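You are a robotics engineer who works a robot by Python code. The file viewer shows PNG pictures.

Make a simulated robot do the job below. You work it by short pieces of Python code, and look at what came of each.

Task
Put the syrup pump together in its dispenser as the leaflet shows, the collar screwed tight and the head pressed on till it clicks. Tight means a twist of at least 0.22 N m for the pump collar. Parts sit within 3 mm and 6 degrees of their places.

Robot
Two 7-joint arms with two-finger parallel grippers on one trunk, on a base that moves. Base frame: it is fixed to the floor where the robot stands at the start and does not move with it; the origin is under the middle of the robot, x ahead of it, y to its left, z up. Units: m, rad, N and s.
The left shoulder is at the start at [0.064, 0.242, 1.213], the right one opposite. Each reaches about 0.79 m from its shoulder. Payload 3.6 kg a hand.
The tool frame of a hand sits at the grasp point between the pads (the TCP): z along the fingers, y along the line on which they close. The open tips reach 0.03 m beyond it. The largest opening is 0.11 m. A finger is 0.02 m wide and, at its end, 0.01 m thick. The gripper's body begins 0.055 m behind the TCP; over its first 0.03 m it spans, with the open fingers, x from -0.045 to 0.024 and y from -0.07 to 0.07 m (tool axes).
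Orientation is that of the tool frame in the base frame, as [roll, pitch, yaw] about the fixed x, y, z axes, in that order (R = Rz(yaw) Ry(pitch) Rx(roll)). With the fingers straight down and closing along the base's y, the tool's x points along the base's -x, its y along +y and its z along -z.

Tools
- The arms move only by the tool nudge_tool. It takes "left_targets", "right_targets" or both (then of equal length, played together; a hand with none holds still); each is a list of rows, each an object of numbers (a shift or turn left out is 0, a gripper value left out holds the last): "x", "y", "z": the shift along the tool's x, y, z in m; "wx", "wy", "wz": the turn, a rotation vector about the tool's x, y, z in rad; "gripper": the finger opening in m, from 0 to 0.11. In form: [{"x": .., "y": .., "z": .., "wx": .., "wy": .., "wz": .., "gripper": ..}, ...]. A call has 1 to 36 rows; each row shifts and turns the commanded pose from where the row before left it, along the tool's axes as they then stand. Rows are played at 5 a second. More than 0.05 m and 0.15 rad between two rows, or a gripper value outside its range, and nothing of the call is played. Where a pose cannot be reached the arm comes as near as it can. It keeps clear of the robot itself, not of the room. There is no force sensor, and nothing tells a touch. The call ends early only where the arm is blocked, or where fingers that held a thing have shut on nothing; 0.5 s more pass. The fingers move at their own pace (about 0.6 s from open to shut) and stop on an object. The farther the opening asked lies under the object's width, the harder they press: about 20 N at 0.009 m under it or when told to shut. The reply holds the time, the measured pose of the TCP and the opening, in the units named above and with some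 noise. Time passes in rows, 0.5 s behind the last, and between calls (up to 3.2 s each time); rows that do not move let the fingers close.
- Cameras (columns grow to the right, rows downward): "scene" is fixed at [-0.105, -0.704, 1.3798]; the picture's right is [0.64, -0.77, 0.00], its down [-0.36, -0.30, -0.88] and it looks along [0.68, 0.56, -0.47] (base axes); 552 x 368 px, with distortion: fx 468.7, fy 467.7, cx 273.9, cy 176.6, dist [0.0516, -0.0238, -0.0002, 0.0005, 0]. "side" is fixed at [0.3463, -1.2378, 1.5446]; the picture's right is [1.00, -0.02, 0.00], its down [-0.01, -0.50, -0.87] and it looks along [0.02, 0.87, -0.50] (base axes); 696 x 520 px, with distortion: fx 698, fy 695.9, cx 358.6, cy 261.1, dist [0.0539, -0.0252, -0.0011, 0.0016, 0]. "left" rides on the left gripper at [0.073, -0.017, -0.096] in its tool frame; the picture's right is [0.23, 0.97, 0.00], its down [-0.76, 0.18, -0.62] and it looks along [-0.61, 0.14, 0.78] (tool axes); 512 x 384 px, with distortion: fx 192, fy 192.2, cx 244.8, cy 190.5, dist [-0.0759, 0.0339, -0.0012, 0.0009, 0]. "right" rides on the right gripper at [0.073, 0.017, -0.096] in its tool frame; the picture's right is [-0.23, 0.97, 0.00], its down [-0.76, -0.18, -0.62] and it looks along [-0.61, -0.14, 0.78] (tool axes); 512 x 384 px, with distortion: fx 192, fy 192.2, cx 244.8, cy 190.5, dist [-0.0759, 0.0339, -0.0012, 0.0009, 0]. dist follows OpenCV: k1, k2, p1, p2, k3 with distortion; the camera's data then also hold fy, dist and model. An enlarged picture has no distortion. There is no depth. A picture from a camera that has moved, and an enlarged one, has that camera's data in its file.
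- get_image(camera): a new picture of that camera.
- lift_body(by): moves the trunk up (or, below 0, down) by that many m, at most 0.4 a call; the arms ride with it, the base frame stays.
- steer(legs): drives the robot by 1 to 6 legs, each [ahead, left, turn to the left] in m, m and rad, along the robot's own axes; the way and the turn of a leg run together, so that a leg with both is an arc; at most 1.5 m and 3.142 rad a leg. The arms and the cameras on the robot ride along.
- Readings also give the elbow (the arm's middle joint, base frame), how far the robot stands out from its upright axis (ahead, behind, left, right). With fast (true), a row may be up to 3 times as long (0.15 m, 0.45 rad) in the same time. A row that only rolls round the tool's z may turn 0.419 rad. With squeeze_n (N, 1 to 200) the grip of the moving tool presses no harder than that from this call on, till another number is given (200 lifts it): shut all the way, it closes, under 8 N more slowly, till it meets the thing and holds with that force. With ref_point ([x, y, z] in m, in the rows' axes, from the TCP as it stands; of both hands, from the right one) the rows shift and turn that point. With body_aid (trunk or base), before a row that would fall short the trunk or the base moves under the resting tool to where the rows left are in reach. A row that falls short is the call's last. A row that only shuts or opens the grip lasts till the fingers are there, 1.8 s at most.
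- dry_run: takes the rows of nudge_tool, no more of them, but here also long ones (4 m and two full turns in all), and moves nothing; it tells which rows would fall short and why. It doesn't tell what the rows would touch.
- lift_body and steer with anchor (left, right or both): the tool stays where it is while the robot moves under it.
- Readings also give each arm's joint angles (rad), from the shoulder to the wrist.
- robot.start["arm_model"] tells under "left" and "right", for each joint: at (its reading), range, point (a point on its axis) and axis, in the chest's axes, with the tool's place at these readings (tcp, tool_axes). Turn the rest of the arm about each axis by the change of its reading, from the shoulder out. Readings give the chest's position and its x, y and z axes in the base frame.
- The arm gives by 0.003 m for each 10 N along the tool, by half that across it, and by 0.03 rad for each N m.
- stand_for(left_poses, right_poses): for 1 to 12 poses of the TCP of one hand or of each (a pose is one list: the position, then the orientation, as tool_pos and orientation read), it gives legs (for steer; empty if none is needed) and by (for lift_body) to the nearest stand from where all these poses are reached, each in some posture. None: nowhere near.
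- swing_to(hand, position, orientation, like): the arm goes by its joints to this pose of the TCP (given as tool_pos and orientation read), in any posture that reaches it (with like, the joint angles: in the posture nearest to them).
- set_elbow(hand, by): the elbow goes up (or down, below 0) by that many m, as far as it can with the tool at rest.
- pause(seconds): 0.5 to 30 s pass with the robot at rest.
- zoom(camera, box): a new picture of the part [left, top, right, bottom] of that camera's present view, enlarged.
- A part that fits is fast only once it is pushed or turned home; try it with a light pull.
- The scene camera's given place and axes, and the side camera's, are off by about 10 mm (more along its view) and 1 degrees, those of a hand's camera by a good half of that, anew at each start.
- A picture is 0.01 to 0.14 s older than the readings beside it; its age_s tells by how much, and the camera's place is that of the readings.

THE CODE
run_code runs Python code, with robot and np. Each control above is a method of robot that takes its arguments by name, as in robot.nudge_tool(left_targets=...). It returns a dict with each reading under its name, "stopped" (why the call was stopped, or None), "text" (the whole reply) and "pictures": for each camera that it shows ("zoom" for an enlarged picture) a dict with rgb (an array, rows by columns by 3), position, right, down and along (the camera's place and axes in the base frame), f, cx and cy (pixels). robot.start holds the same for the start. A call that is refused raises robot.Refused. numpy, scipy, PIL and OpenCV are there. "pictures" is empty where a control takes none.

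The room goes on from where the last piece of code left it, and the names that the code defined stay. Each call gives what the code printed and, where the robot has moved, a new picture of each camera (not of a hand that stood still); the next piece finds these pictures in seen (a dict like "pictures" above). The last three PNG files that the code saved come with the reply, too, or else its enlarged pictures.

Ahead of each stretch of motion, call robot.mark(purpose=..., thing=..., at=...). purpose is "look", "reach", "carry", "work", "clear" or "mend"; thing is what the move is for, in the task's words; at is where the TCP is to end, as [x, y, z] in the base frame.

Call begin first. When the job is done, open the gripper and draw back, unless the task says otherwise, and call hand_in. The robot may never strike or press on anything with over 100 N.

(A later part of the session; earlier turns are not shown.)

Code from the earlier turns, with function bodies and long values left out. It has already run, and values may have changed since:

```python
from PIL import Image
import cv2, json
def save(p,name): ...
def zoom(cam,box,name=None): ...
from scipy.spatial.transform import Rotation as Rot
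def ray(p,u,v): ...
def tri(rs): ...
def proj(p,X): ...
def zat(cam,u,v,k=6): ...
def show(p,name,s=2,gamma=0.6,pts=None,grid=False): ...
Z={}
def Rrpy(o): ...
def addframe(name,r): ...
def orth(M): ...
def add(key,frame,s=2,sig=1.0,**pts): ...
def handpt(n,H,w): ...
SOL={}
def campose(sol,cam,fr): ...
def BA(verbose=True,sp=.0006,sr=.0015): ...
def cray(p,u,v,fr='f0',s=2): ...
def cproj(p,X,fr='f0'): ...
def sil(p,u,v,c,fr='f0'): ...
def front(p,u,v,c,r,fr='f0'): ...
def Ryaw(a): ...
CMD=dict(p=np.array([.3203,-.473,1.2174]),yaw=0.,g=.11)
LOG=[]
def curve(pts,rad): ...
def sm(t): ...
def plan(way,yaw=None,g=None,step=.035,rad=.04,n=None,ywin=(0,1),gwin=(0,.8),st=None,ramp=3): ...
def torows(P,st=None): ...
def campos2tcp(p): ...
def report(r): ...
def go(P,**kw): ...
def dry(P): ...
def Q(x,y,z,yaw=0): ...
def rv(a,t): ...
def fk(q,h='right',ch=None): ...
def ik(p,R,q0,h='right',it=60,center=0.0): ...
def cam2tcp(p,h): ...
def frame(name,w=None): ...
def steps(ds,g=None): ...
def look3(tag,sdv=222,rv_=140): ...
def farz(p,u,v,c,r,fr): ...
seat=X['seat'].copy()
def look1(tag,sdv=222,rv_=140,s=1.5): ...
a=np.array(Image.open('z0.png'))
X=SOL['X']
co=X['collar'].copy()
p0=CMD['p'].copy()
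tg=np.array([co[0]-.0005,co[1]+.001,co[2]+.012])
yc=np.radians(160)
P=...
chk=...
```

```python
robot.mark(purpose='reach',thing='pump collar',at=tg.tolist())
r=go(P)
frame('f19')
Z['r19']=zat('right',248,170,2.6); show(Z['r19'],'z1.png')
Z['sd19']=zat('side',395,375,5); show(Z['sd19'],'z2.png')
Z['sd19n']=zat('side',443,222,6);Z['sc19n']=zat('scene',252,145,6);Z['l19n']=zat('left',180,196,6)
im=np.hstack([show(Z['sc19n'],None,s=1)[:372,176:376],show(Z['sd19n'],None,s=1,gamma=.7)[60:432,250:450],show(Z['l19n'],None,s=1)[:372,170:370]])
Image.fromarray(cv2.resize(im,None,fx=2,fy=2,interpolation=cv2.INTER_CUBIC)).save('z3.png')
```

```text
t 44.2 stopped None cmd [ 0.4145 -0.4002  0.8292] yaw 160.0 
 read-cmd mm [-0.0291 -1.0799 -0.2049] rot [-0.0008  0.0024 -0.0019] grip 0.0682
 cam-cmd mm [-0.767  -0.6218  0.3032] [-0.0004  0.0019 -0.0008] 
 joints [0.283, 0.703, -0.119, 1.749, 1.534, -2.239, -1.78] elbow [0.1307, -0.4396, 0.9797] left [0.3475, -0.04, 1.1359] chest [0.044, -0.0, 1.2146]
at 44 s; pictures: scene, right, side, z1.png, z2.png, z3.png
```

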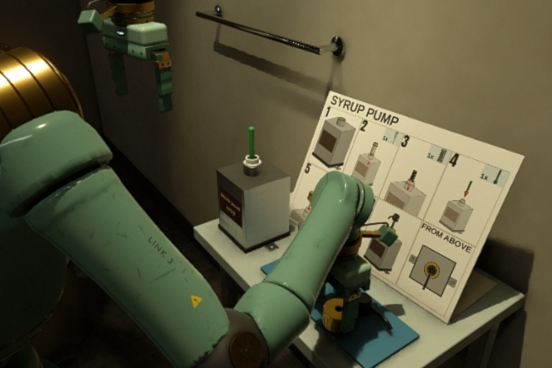

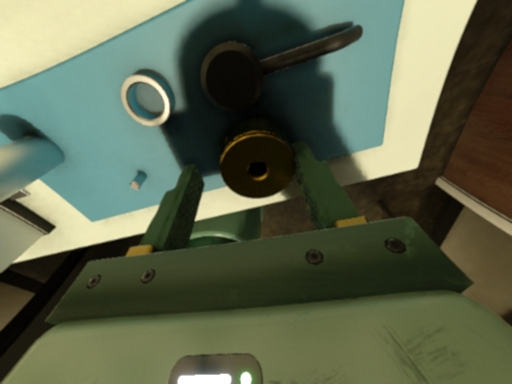

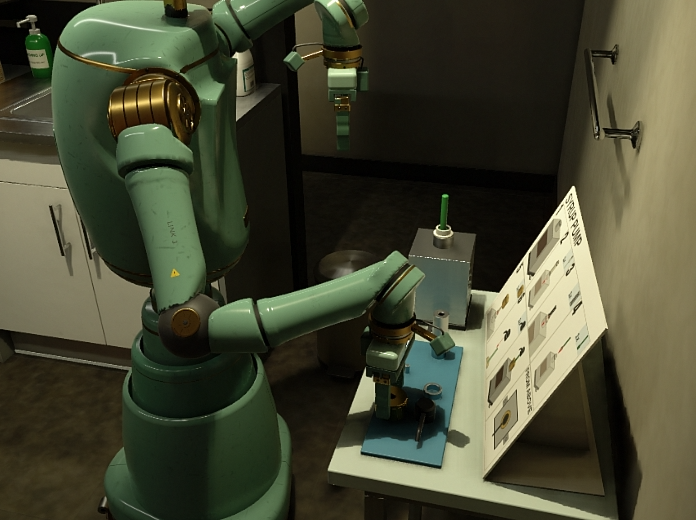

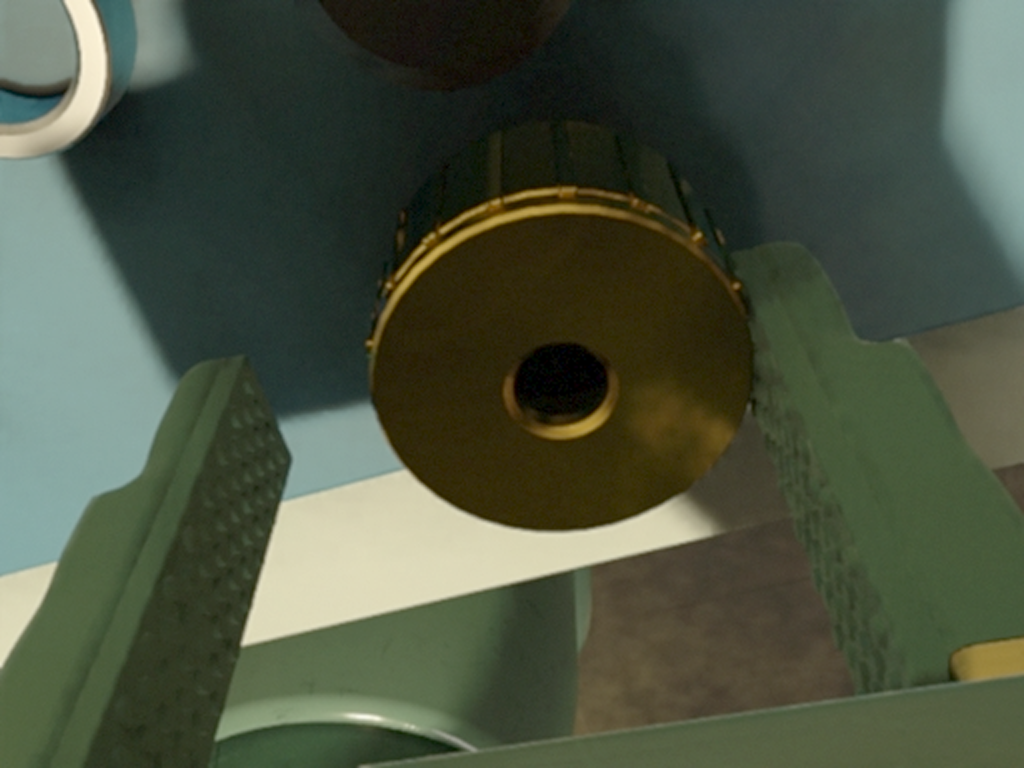

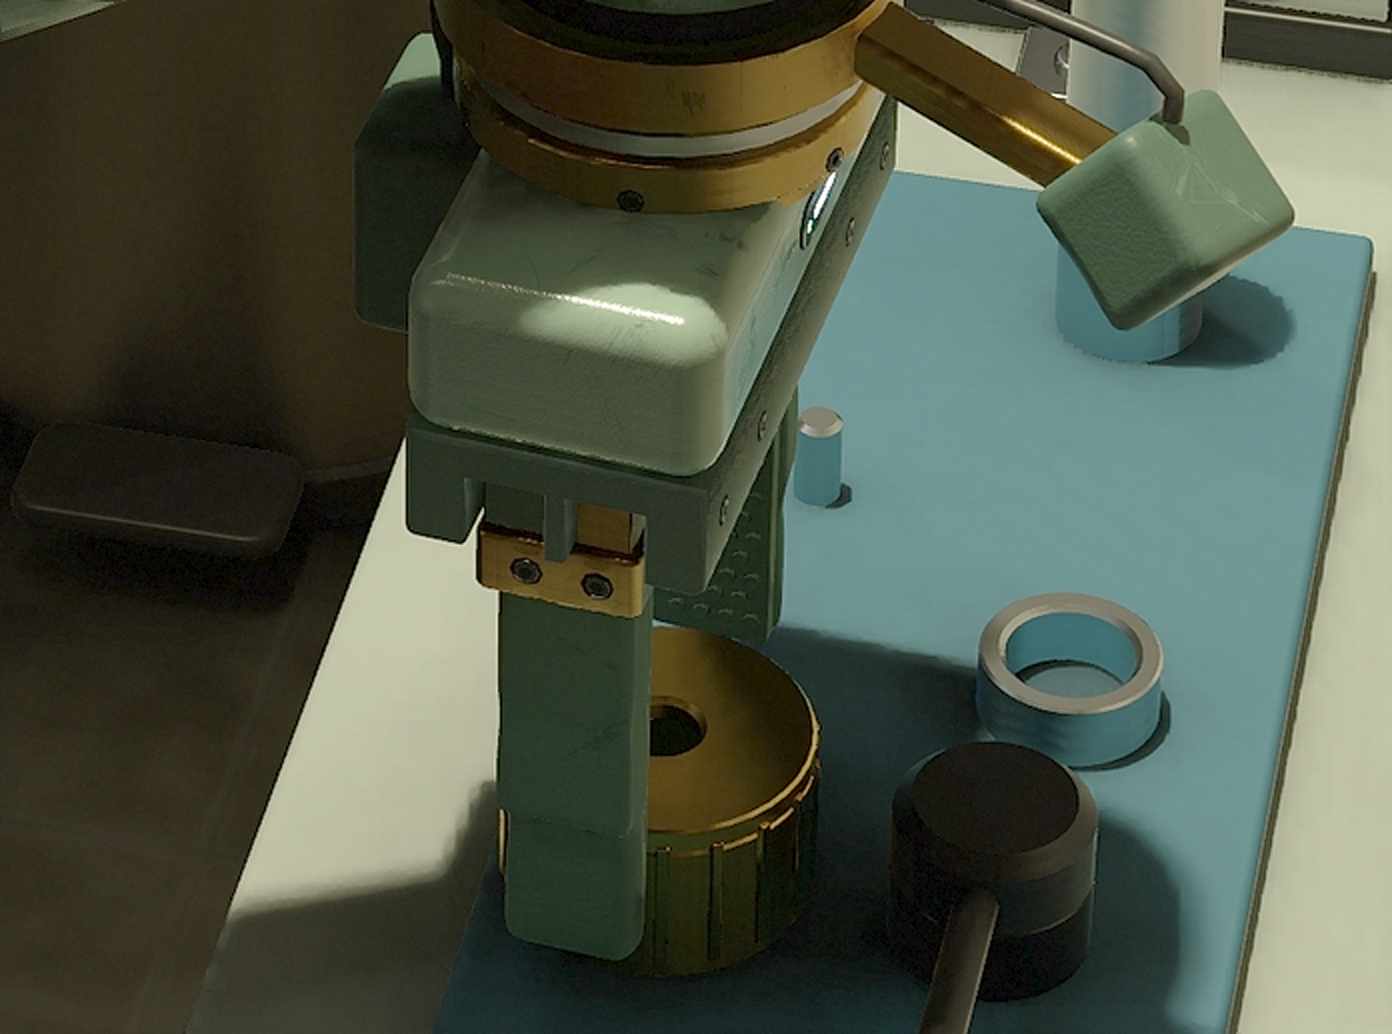

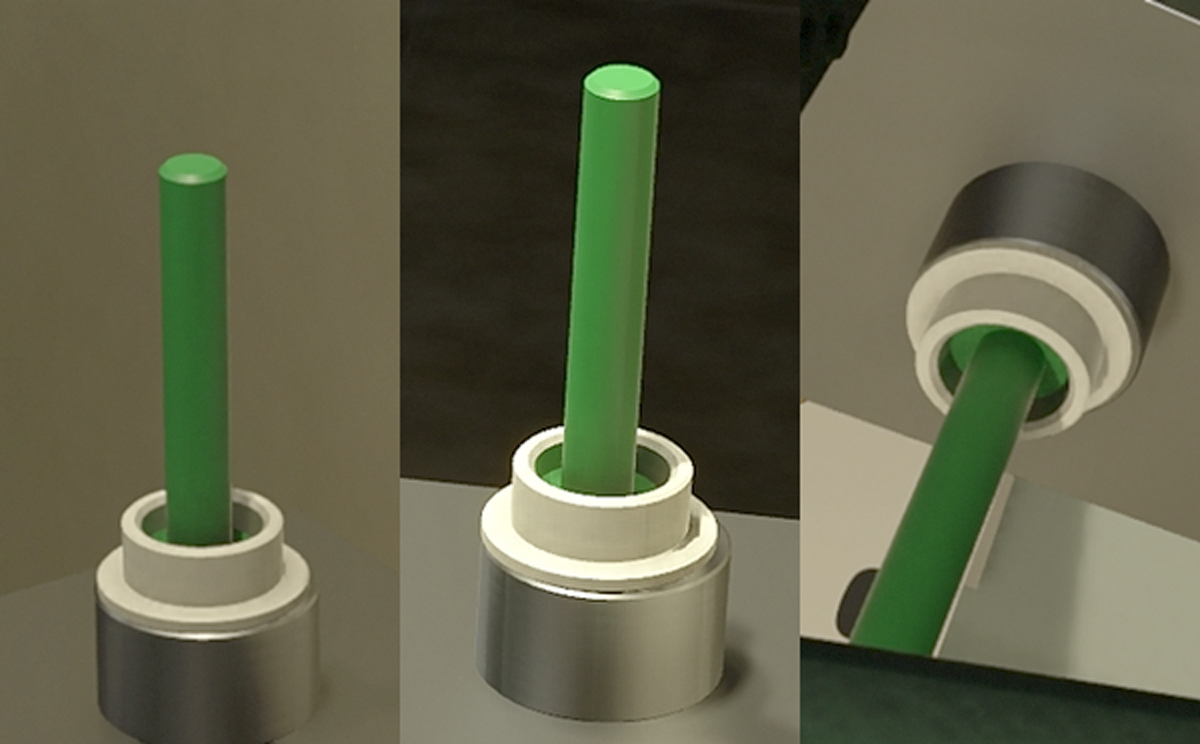

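```python
print('collar expected in side',cproj(Z['sd19'],X['collar'])*2,'head',cproj(Z['sd19'],X['head'])*2)
add('sd19','f19',R_s1=(725,510,2),R_s2=(763,426,2),R_s3=(851,231,2),R_s4=(885,155,2),R_ppm=(765,642,3),collar2=(665,726,2))
add('r19','f19',collar2=(561,389),R_ppm=(245,355,2),R_pmm=(291,459,2))
add('sc19n','f19',stem=(193+352,164),seat2=(202+352,524));add('sd19n','f19',stem=(622-400+500,78+120),seat2=(602-400+500,467+120))
Z['r19b']=zat('right',250,90,1.9); show(Z['r19b'],'z1.png',gamma=.45)
Z['l19']=zat('left',62,80,6); show(Z['l19'],'z2.png',gamma=.45)
Z['sc19']=zat('scene',345,305,6); show(Z['sc19'],'z3.png',gamma=.45)
BA(False,sp=.0009,sr=.001);X=SOL['X']
t,R=SOL['hand'][('f19','right')];print('tcp-cmd',t-CMD['p'],'collar old/new',X['collar'],X['collar2'],'in tool',R.T@(X['collar2']-t));print(X['stem'],X['seat2'],X['neck'])
print(LOG[-1][1]['text'])
for q in P[-9:]: print(q)
```

```text
collar expected in side [[649.0021 678.8448]] head [[992.1058 795.9032]]
rms 0.47938410614909716
  out sc_mat M2 [-3.7651 -2.9774]
tcp-cmd [-0.0001 -0.001  -0.    ] collar old/new [ 0.4147 -0.4011  0.8174] [ 0.4163 -0.4125  0.8177] in tool [0.0056 0.01   0.0115]
[ 0.5255 -0.1224  1.0275] [ 0.5262 -0.1224  0.9625] [ 0.5276 -0.1216  0.9493]
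time: 44.2
left_tool_pos: [0.3475, -0.04, 1.1359]
left_orientation: [3.14, -0.001, 3.141]
left_grip_width: 0.1102
left_joint angles: [2.192, 0.115, -1.682, 1.827, -1.613, 1.689, -2.011]
left_elbow: [0.343, 0.2491, 1.3602]
right_tool_pos: [0.4145, -0.4013, 0.829]
right_orientation: [3.14, 0.002, -0.351]
right_grip_width: 0.0682
right_joint angles: [0.283, 0.703, -0.119, 1.749, 1.534, -2.239, -1.78]
right_elbow: [0.1307, -0.4396, 0.9797]
right joints allow a turn about the tool's z of: [6.283, -1.222]
trunk travel left (down, up): [-0.328, 0.435]
robot x, y, heading: [-0.0018, 0.0026, 0.001]
stands out: [0.504, 0.27, 0.309, 0.513]
chest position: [0.044, -0.0, 1.2146]
chest axes: [[0.9923, -0.0001, -0.1239], [0.0001, 1.0, 0.0003], [0.1239, -0.0003, 0.9923]]
{'p': array([ 0.4273, -0.3687,  0.9846]), 'yaw': np.float64(1.9649076858928562), 'g': 0.06626470588235295}
{'p': array([ 0.4214, -0.3832,  0.9666]), 'yaw': np.float64(2.106381039277142), 'g': 0.068}
{'p': array([ 0.4173, -0.3933,  0.9454]), 'yaw': np.float64(2.247854392661427), 'g': 0.068}
{'p': array([ 0.4151, -0.3987,  0.9222]), 'yaw': np.float64(2.3893277460457134), 'g': 0.068}
{'p': array([ 0.4145, -0.4002,  0.8983]), 'yaw': np.float64(2.5308010994299988), 'g': 0.068}
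{'p': array([ 0.4145, -0.4002,  0.8744]), 'yaw': np.float64(2.6722744528142846), 'g': 0.068}
{'p': array([ 0.4145, -0.4002,  0.8505]), 'yaw': np.float64(2.792526803190927), 'g': 0.068}
{'p': array([ 0.4145, -0.4002,  0.8354]), 'yaw': np.float64(2.792526803190927), 'g': 0.068}
{'p': array([ 0.4145, -0.4002,  0.8292]), 'yaw': np.float64(2.792526803190927), 'g': 0.068}
at 44 s; pictures: z1.png, z2.png, z3.png
```

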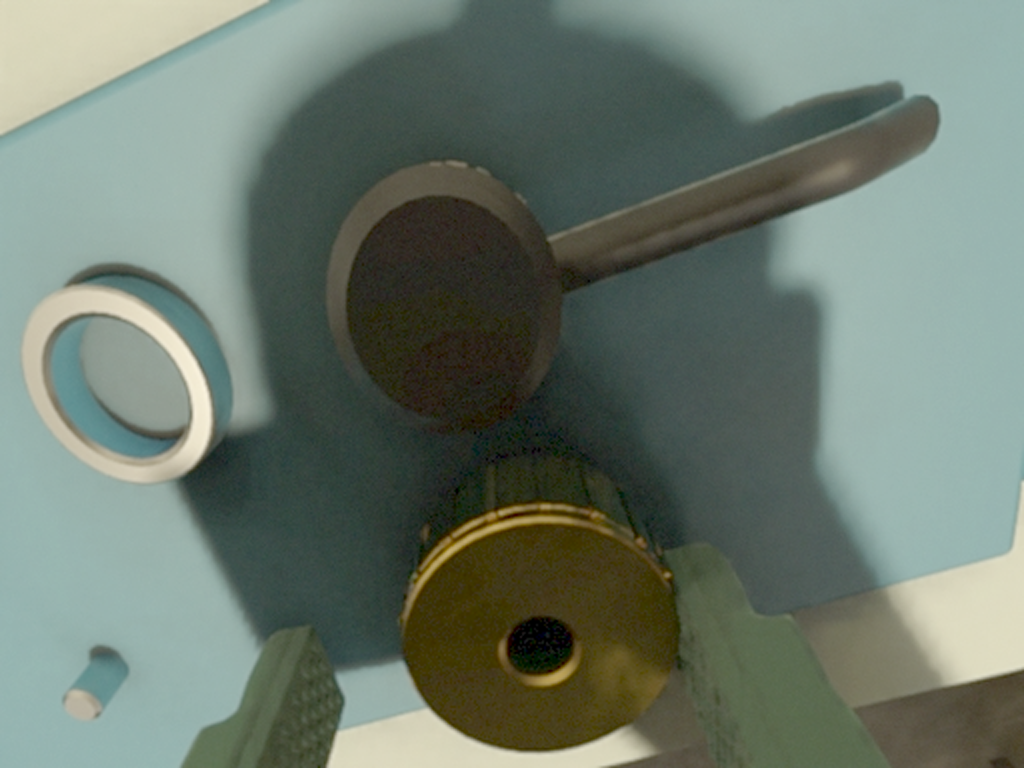

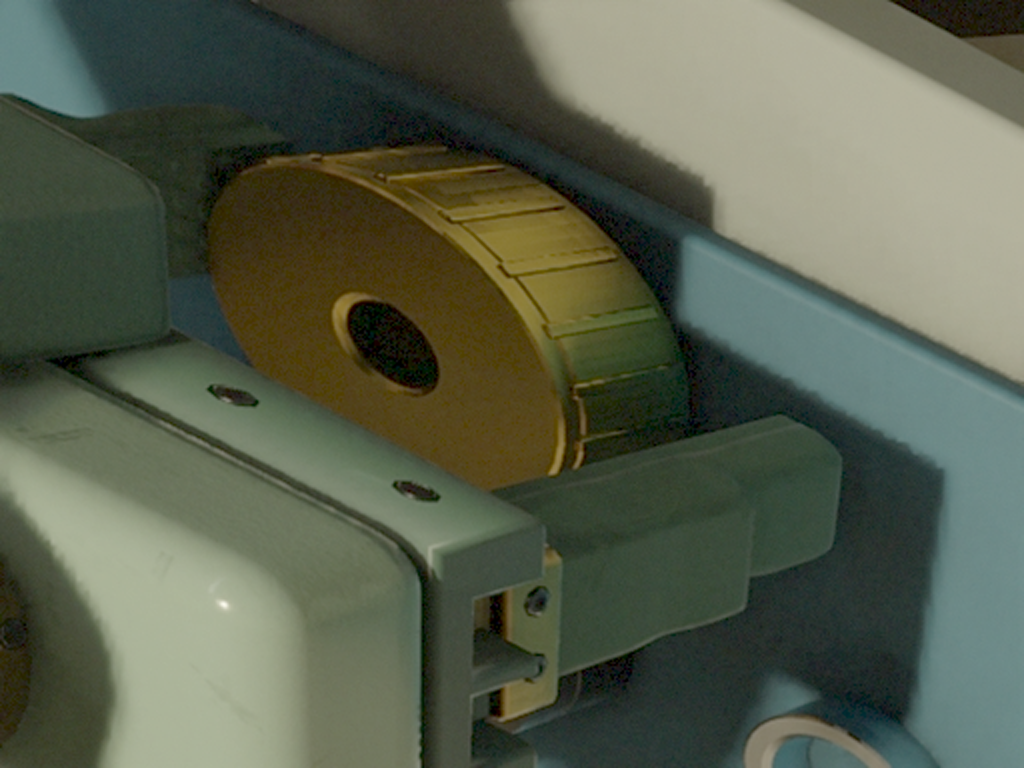

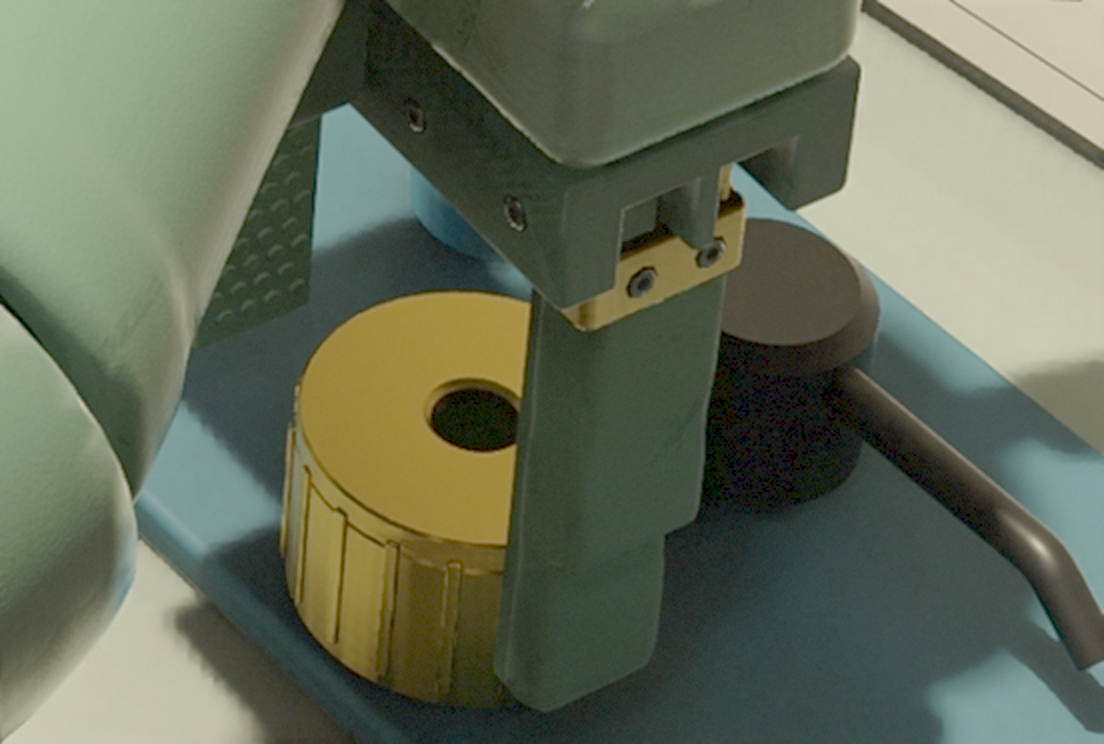

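```python
add('l19','f19',collar2=(386,343,2));add('sc19','f19',collar2=(476,415,1.5));add('r19b','f19',head=(443,312,2.5))
BA(False,sp=.0009,sr=.001);X=SOL['X']
t,R=SOL['hand'][('f19','right')];d=X['collar2']-t;d[2]=0;print(d)
tg=CMD['p']+d
robot.mark(purpose='reach',thing='pump collar',at=tg.tolist())
r=go(plan([tg],g=.06,n=3,gwin=(.3,1)))
frame('f20')
Z['r20']=zat('right',246,175,4); show(Z['r20'],'z1.png')
Z['sd20']=zat('side',395,375,5); show(Z['sd20'],'z2.png')
```

```text
rms 0.484457745574762
  out sc_mat M2 [-3.8198 -2.9265]
[ 0.0017 -0.0113  0.    ]
t 45.3 stopped None cmd [ 0.4162 -0.4115  0.8292] yaw 160.0 
 read-cmd mm [-1.0164 -0.3797  0.2951] rot [ 0.0019  0.0036 -0.0019] grip 0.0606
 cam-cmd mm [-0.7759 -1.9449 -0.052 ] [0.0011 0.0049 0.0003] 
 joints [0.284, 0.714, -0.103, 1.721, 1.532, -2.222, -1.82] elbow [0.1315, -0.4448, 0.9809] left [0.3475, -0.0398, 1.1359] chest [0.044, 0.0001, 1.2146]
at 45 s; pictures: scene, right, side, z1.png, z2.png
```

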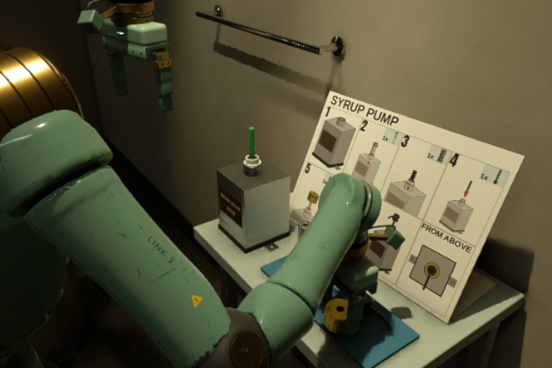

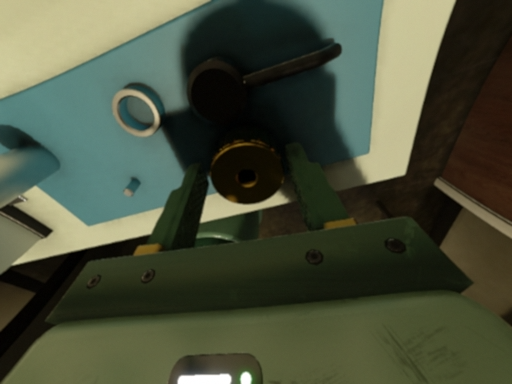

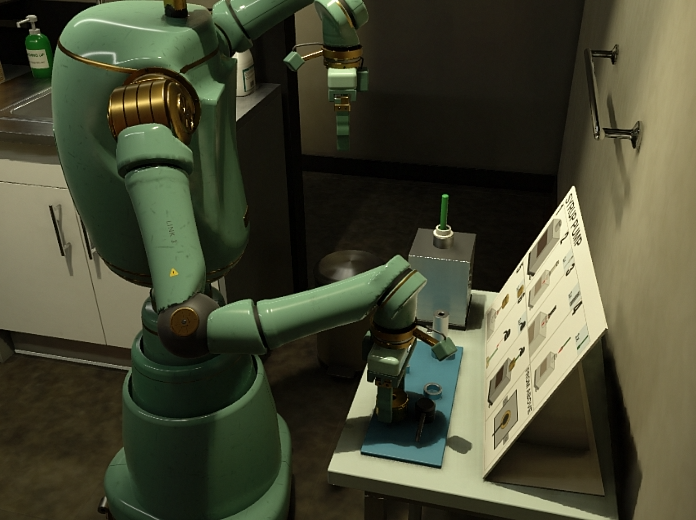

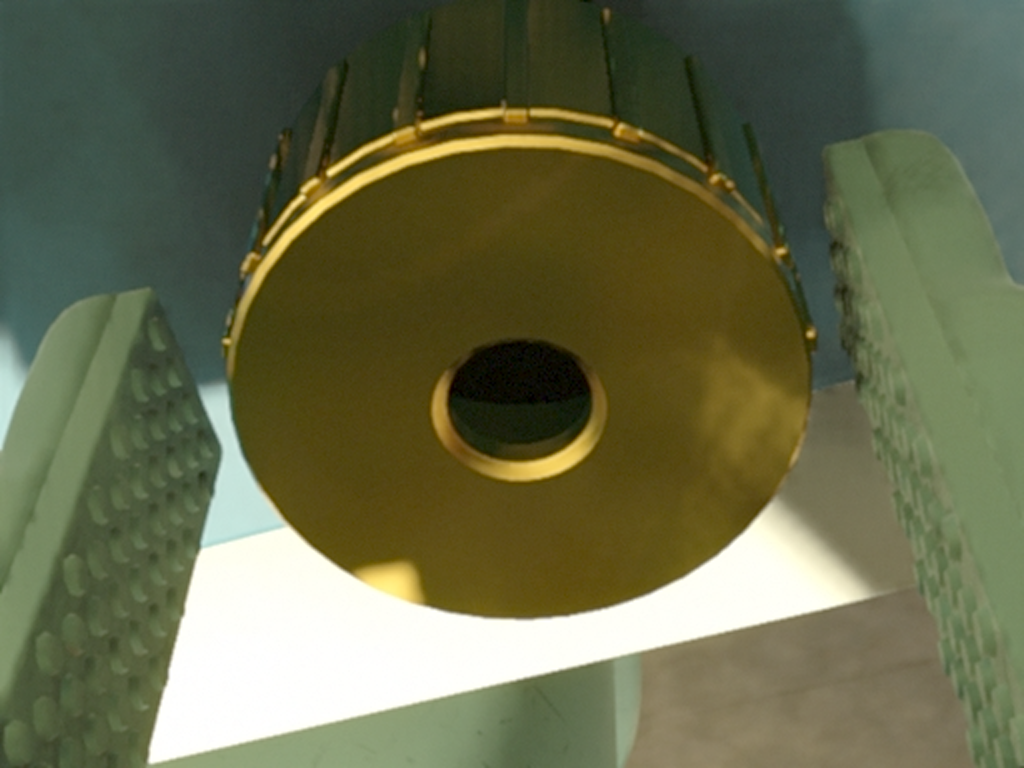

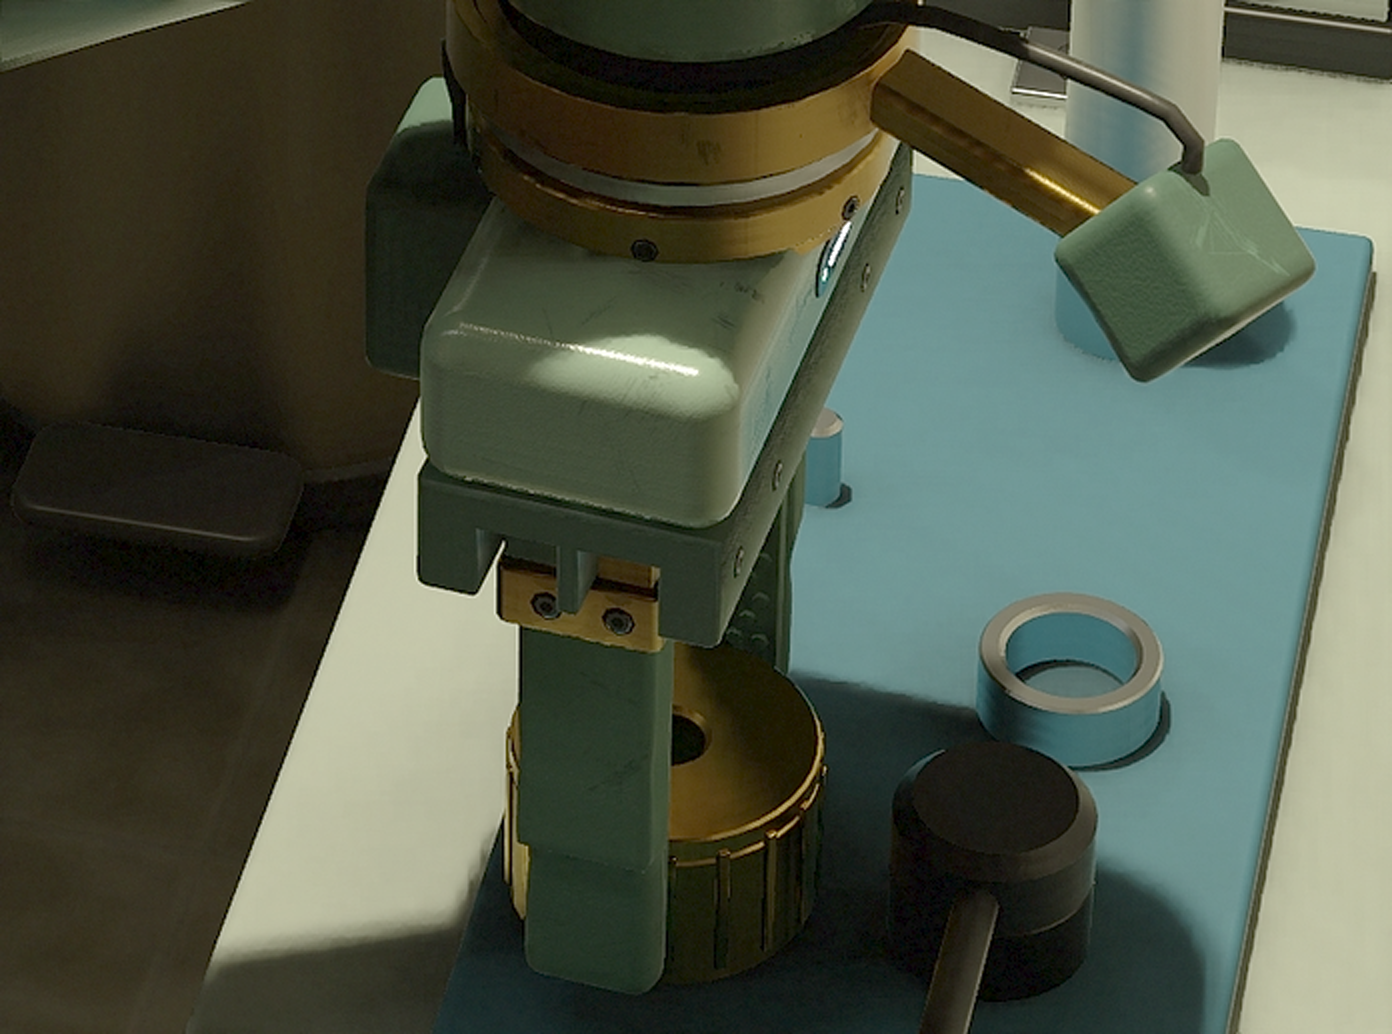

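```python
add('sd20','f20',R_s1=(739,561,2),R_s2=(778,476,2),R_s3=(867,278,2),R_s4=(901,200,2),collar3=(670,736,3))
add('r20','f20',collar3=(519,410),R_ppm=(151,289,2),R_pmm=(221,450,2),R_ppp=(822,147,2))
BA(False,sp=.0009,sr=.001);X=SOL['X']
t,R=SOL['hand'][('f20','right')];print(X['collar3'],R.T@(X['collar3']-t))
o,d=cray(Z['r20'],519,410,'f20');c=o+d*(X['collar'][2]-o[2])/d[2];e=R.T@(c-t);print(c,e)
d=c-t;d[2]=0;assert np.linalg.norm(d)<.004
p=CMD['p']+d
r=go([dict(p=p,yaw=yc,g=.056),dict(p=p,yaw=yc,g=0.)],squeeze_n=12)
frame('f21')
Z['r21']=zat('right',246,175,4); show(Z['r21'],'z1.png')
```

```text
rms 0.4796602195232959
  out sc_mat M2 [-3.8181 -2.9286]
[ 0.4167 -0.4159  0.8188] [0.0019 0.002  0.0105]
[ 0.4158 -0.4153  0.8173] [0.0009 0.0018 0.0121]
t 46.4 stopped None cmd [ 0.4164 -0.4135  0.8292] yaw 160.0 
 read-cmd mm [-0.4548  0.2823 -1.2049] rot [ 0.0008  0.004  -0.0029] grip 0.0481
 cam-cmd mm [-1.1188  0.0026  0.4876] [ 0.0016  0.0052 -0.0004] 
 joints [0.283, 0.717, -0.101, 1.717, 1.532, -2.22, -1.826] elbow [0.1298, -0.4441, 0.9843] left [0.3467, -0.0389, 1.1344] chest [0.0441, -0.0, 1.2146]
at 46 s; pictures: scene, right, side, z1.png
```

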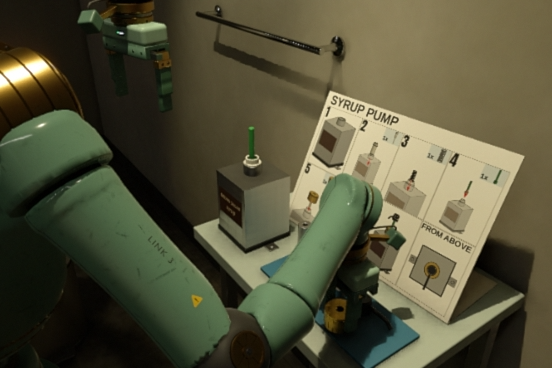

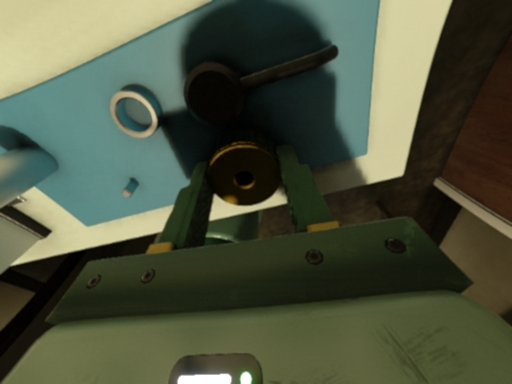

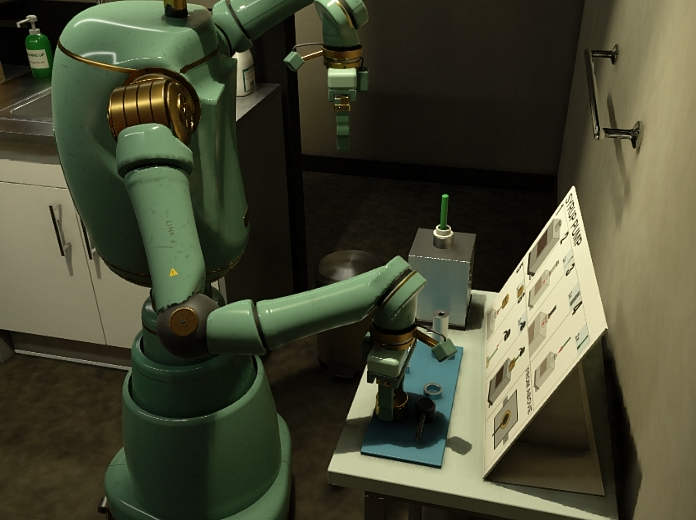

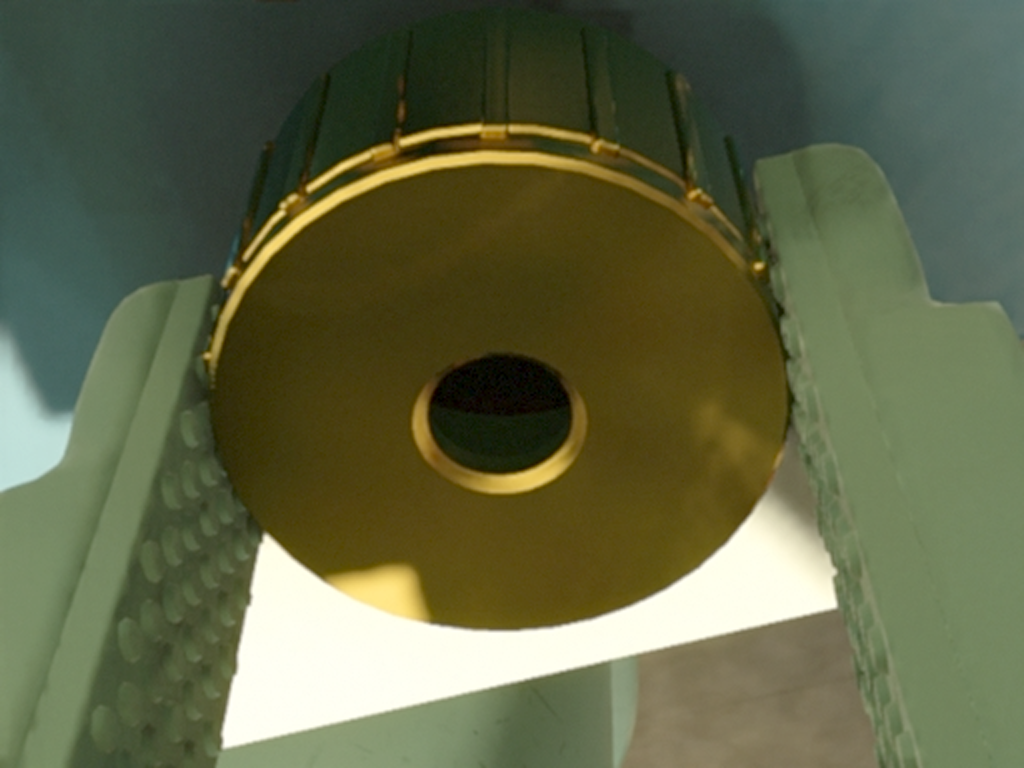

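```python
def intool(p,u,v,z,s=2):
    t,R=SOL['cam']['right'];d=R@np.array([((u+.5)/s-.5-p['cx'])/p['f'],((v+.5)/s-.5-p['cy'])/p['f'],1]);return t+d*(z-t[2])/d[2]
print(intool(Z['r21'],499,423,.0117))
stem=X['stem'].copy();nk=X['neck'].copy();seat=X['seat2'].copy()
p0=CMD['p'].copy();tg=np.array([stem[0]+.0002,stem[1]+.0008,stem[2]+.05]);y2=np.radians(255)
P=plan([[p0[0],p0[1],1.02],[tg[0]-.035,tg[1]-.1,1.112],[tg[0],tg[1],1.112],tg],yaw=y2,rad=[.1,.05,.03],step=.028,ramp=6,ywin=(.06,.8))
print(len(P),dry(P+[Q(tg[0],tg[1],.985,255),Q(tg[0],tg[1],.985,150),Q(tg[0],tg[1],.985,40),Q(tg[0],tg[1],.985,-65)]))
robot.mark(purpose='carry',thing='pump collar',at=[float(nk[0]),float(nk[1]),.988])
r=go(P)
frame('f22')
Z['r22']=zat('right',255,130,2.2); show(Z['r22'],'z1.png')
Z['sd22']=zat('side',443,205,6); show(Z['sd22'],'z2.png')
Z['sc22']=zat('scene',252,135,6); show(Z['sc22'],'z3.png')
```

```text
[ 0.0002 -0.0001  0.0117]
25 every row is in reach
t 51.8 stopped None cmd [ 0.5257 -0.1216  1.0775] yaw 255.0 
 read-cmd mm [-0.5104 -0.3206  1.1081] rot [0.0002 0.0047 0.002 ] grip 0.048
 cam-cmd mm [-1.7125 -1.409   0.6666] [0.0001 0.0046 0.0024] 
 joints [1.566, 0.421, -1.201, 1.501, 2.339, -2.4, -2.505] elbow [0.3574, -0.3454, 1.1853] left [0.3467, -0.0388, 1.1345] chest [0.044, 0.0001, 1.2149]
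at 52 s; pictures: scene, right, side, z1.png, z2.png, z3.png
```

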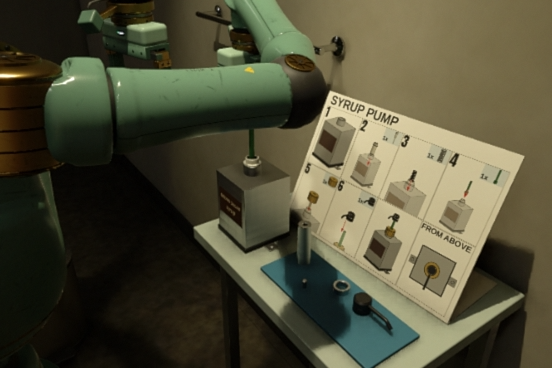

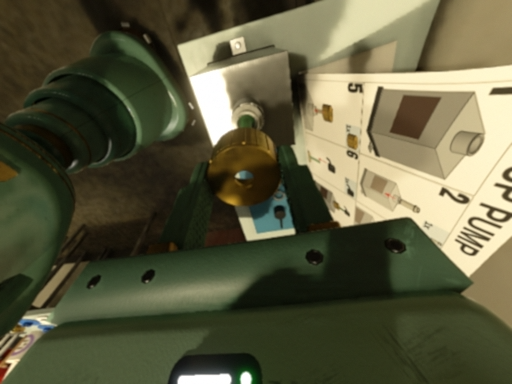

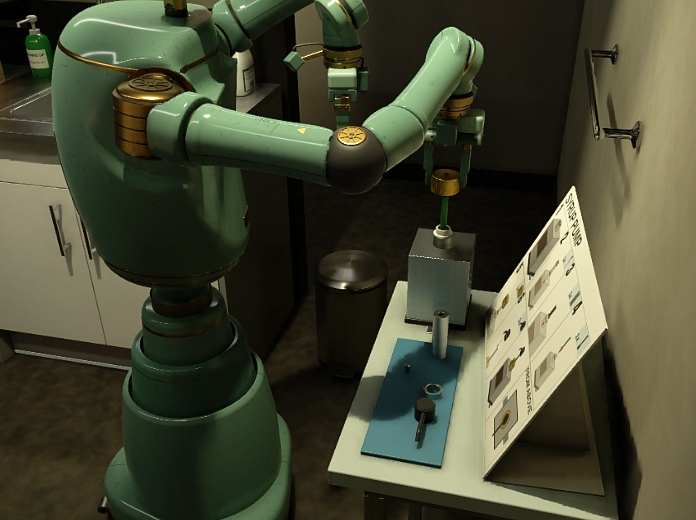

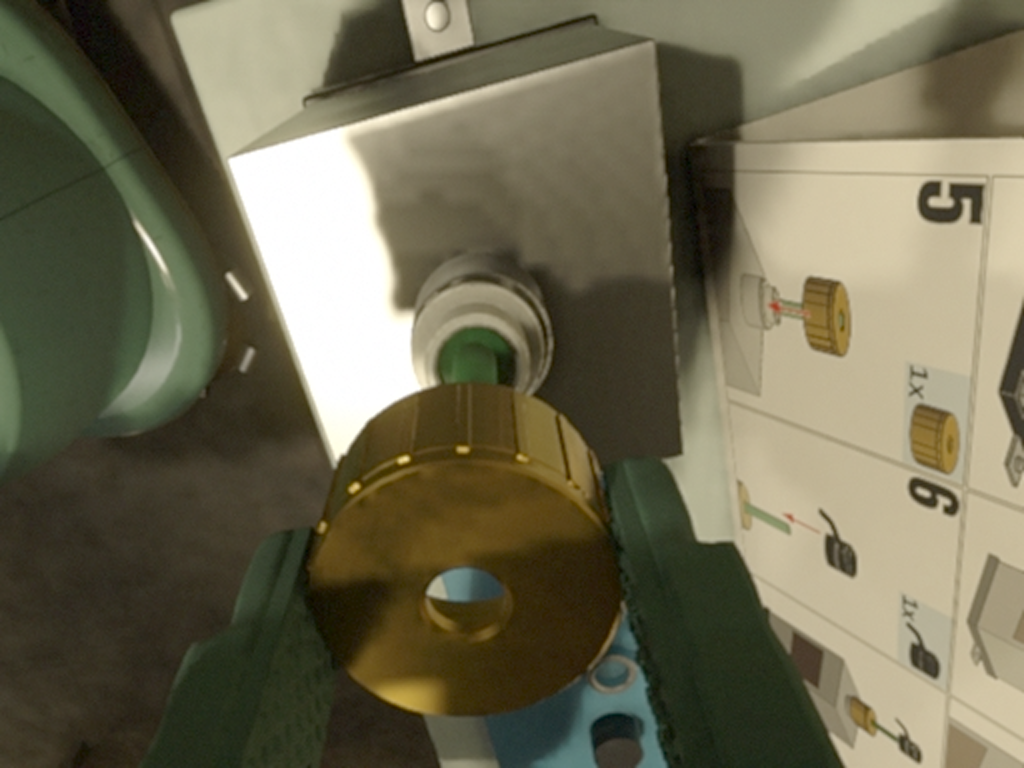

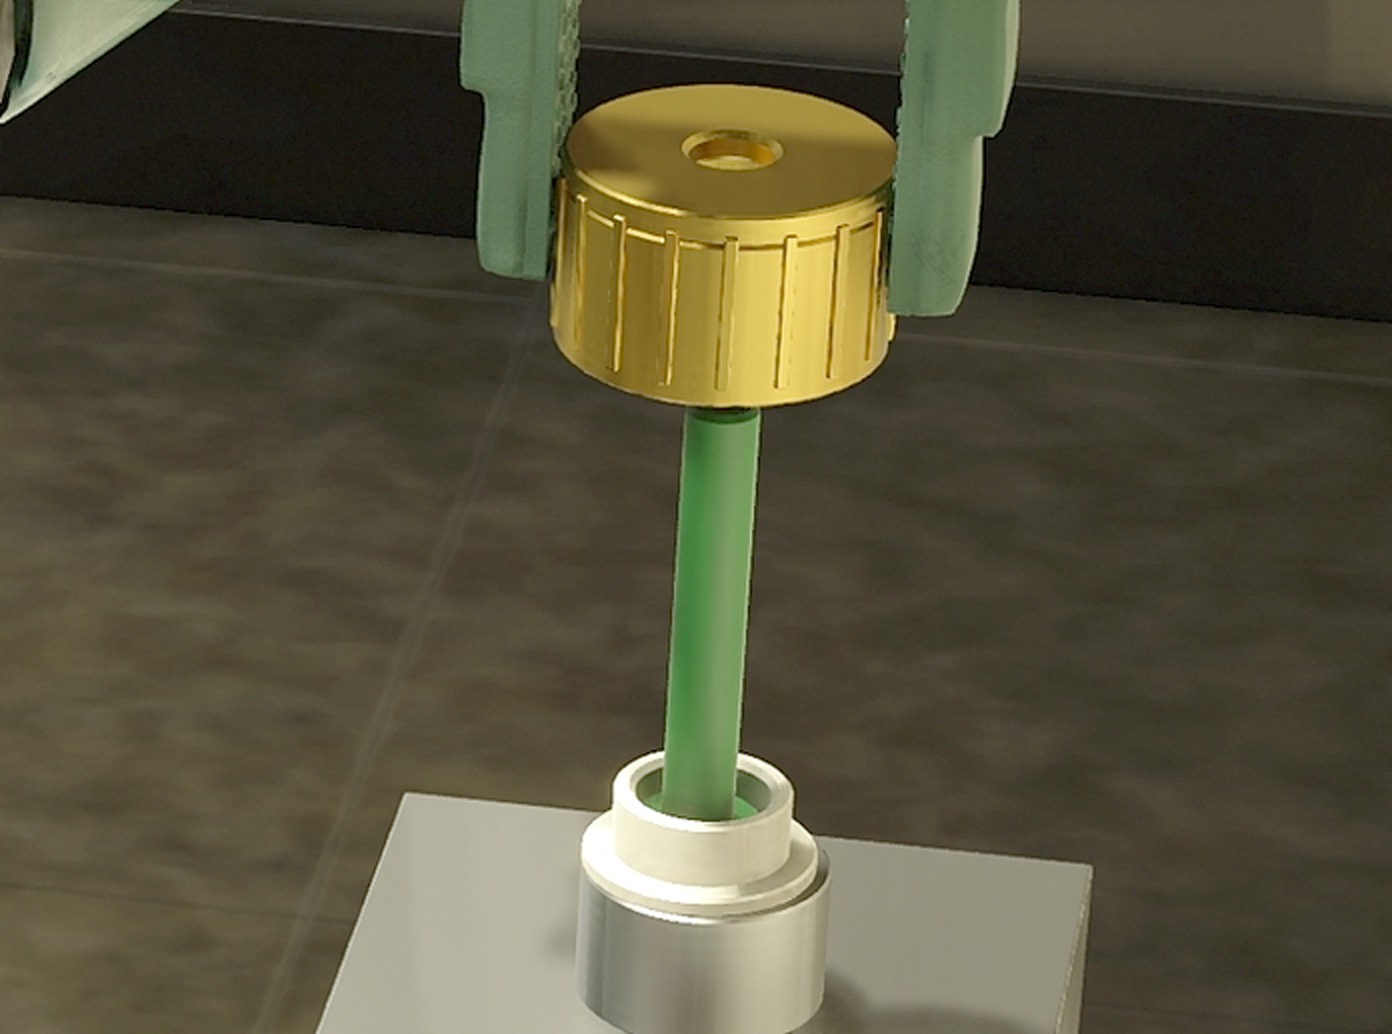

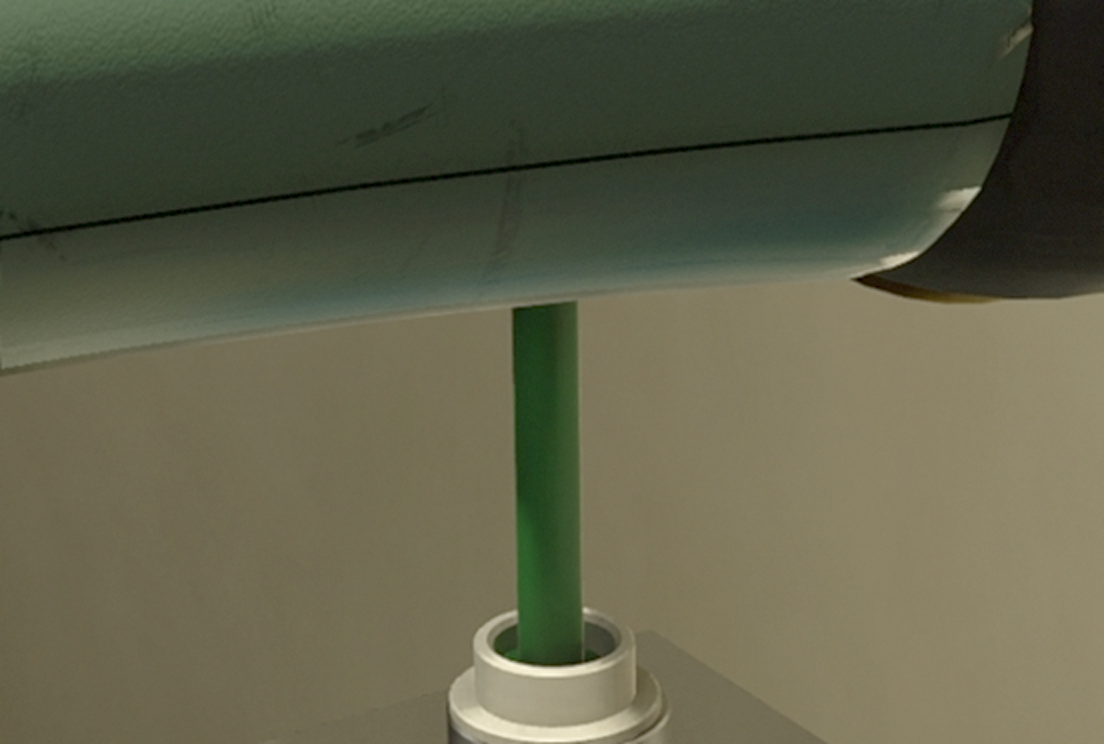

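```python
HX={}
_handpt=handpt
def handpt(n,H,w): return HX[n] if n in HX else _handpt(n,H,w)
Z['r22b']=zat('right',246,175,4);show(Z['r22b'],'z1.png')
Z['r22c']=zat('right',243,97,4);show(Z['r22c'],'z2.png')
HX['hcol']=intool(Z['r21'],499,423,.0117)
add('r22','f22',A=(227,159),D=(656,41),C=(683,455),R_hcol=(466,603,2))
add('sd22','f22',R_hcol=(732,149),A=(404,794),D=(1093,865))
BA(False,sp=.0009,sr=.001);X=SOL['X']
t,R=SOL['hand'][('f22','right')];print('tcp-cmd',t-CMD['p'],'hole-stem',t+R@HX['hcol']-X['stem'],'neck-stem',X['neck']-X['stem'],Rot.from_matrix(R@Ryaw(CMD['yaw']).T).as_rotvec())
```

```text
rms 0.481958961254478
  out sc_mat M2 [-3.8082 -2.9532]
tcp-cmd [-0.001  -0.0002  0.0012] hole-stem [-0.0008  0.001   0.0398] neck-stem [ 0.0021  0.0007 -0.0781] [0.0002 0.0047 0.0026]
at 52 s; pictures: z1.png, z2.png
```

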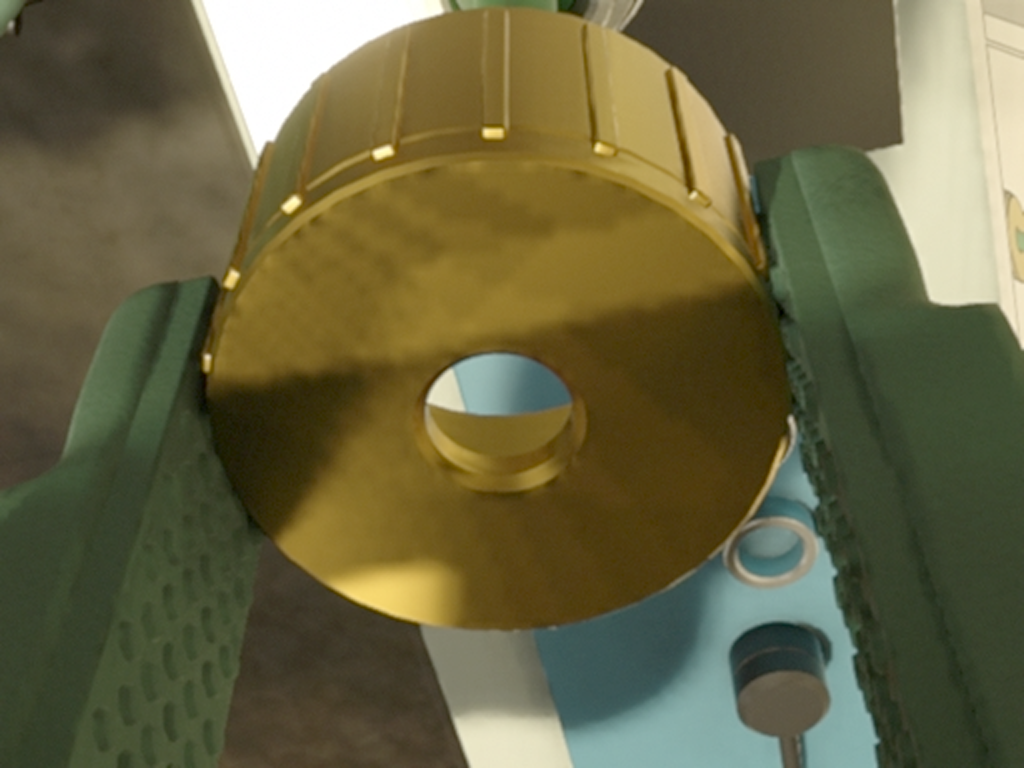

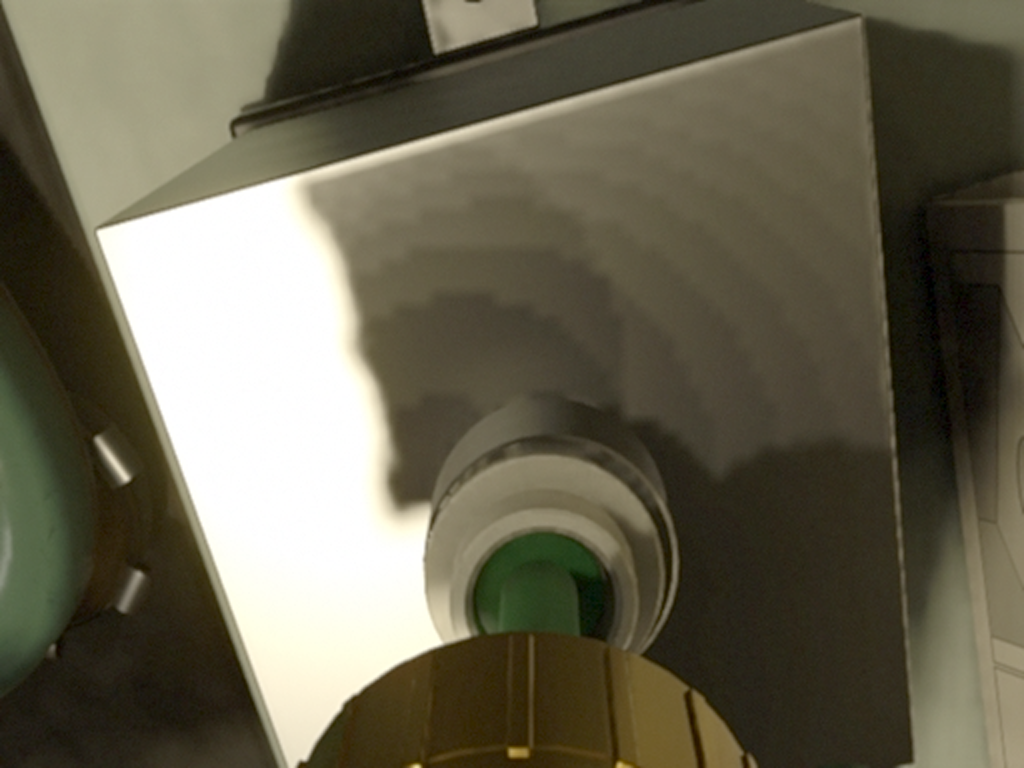

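```python
r=go(steps([(.5,-.4,-4),(.5,-.4,-7),(0,0,-8),(0,0,-7.5),(0,0,-5),(0,0,-2.5)]))
frame('f23')
Z['r23']=zat('right',246,178,6); show(Z['r23'],'z1.png')
Z['sd23']=zat('side',443,205,6); show(Z['sd23'],'z2.png')
Z['l23']=zat('left',175,200,6); show(Z['l23'],'z3.png')
```

```text
t 53.3 stopped None cmd [ 0.5267 -0.1224  1.0435] yaw 255.0 
 read-cmd mm [-0.3104 -1.3206  0.7081] rot [-0.0007  0.005   0.002 ] grip 0.048
 cam-cmd mm [-0.9221 -1.0115  0.9348] [-0.0001  0.0033  0.0019] 
 joints [1.475, 0.417, -1.173, 1.506, 2.231, -2.365, -2.55] elbow [0.3566, -0.3436, 1.1565] left [0.3468, -0.0388, 1.1344] chest [0.0441, 0.0001, 1.2149]
at 53 s; pictures: scene, right, side, z1.png, z2.png, z3.png
```

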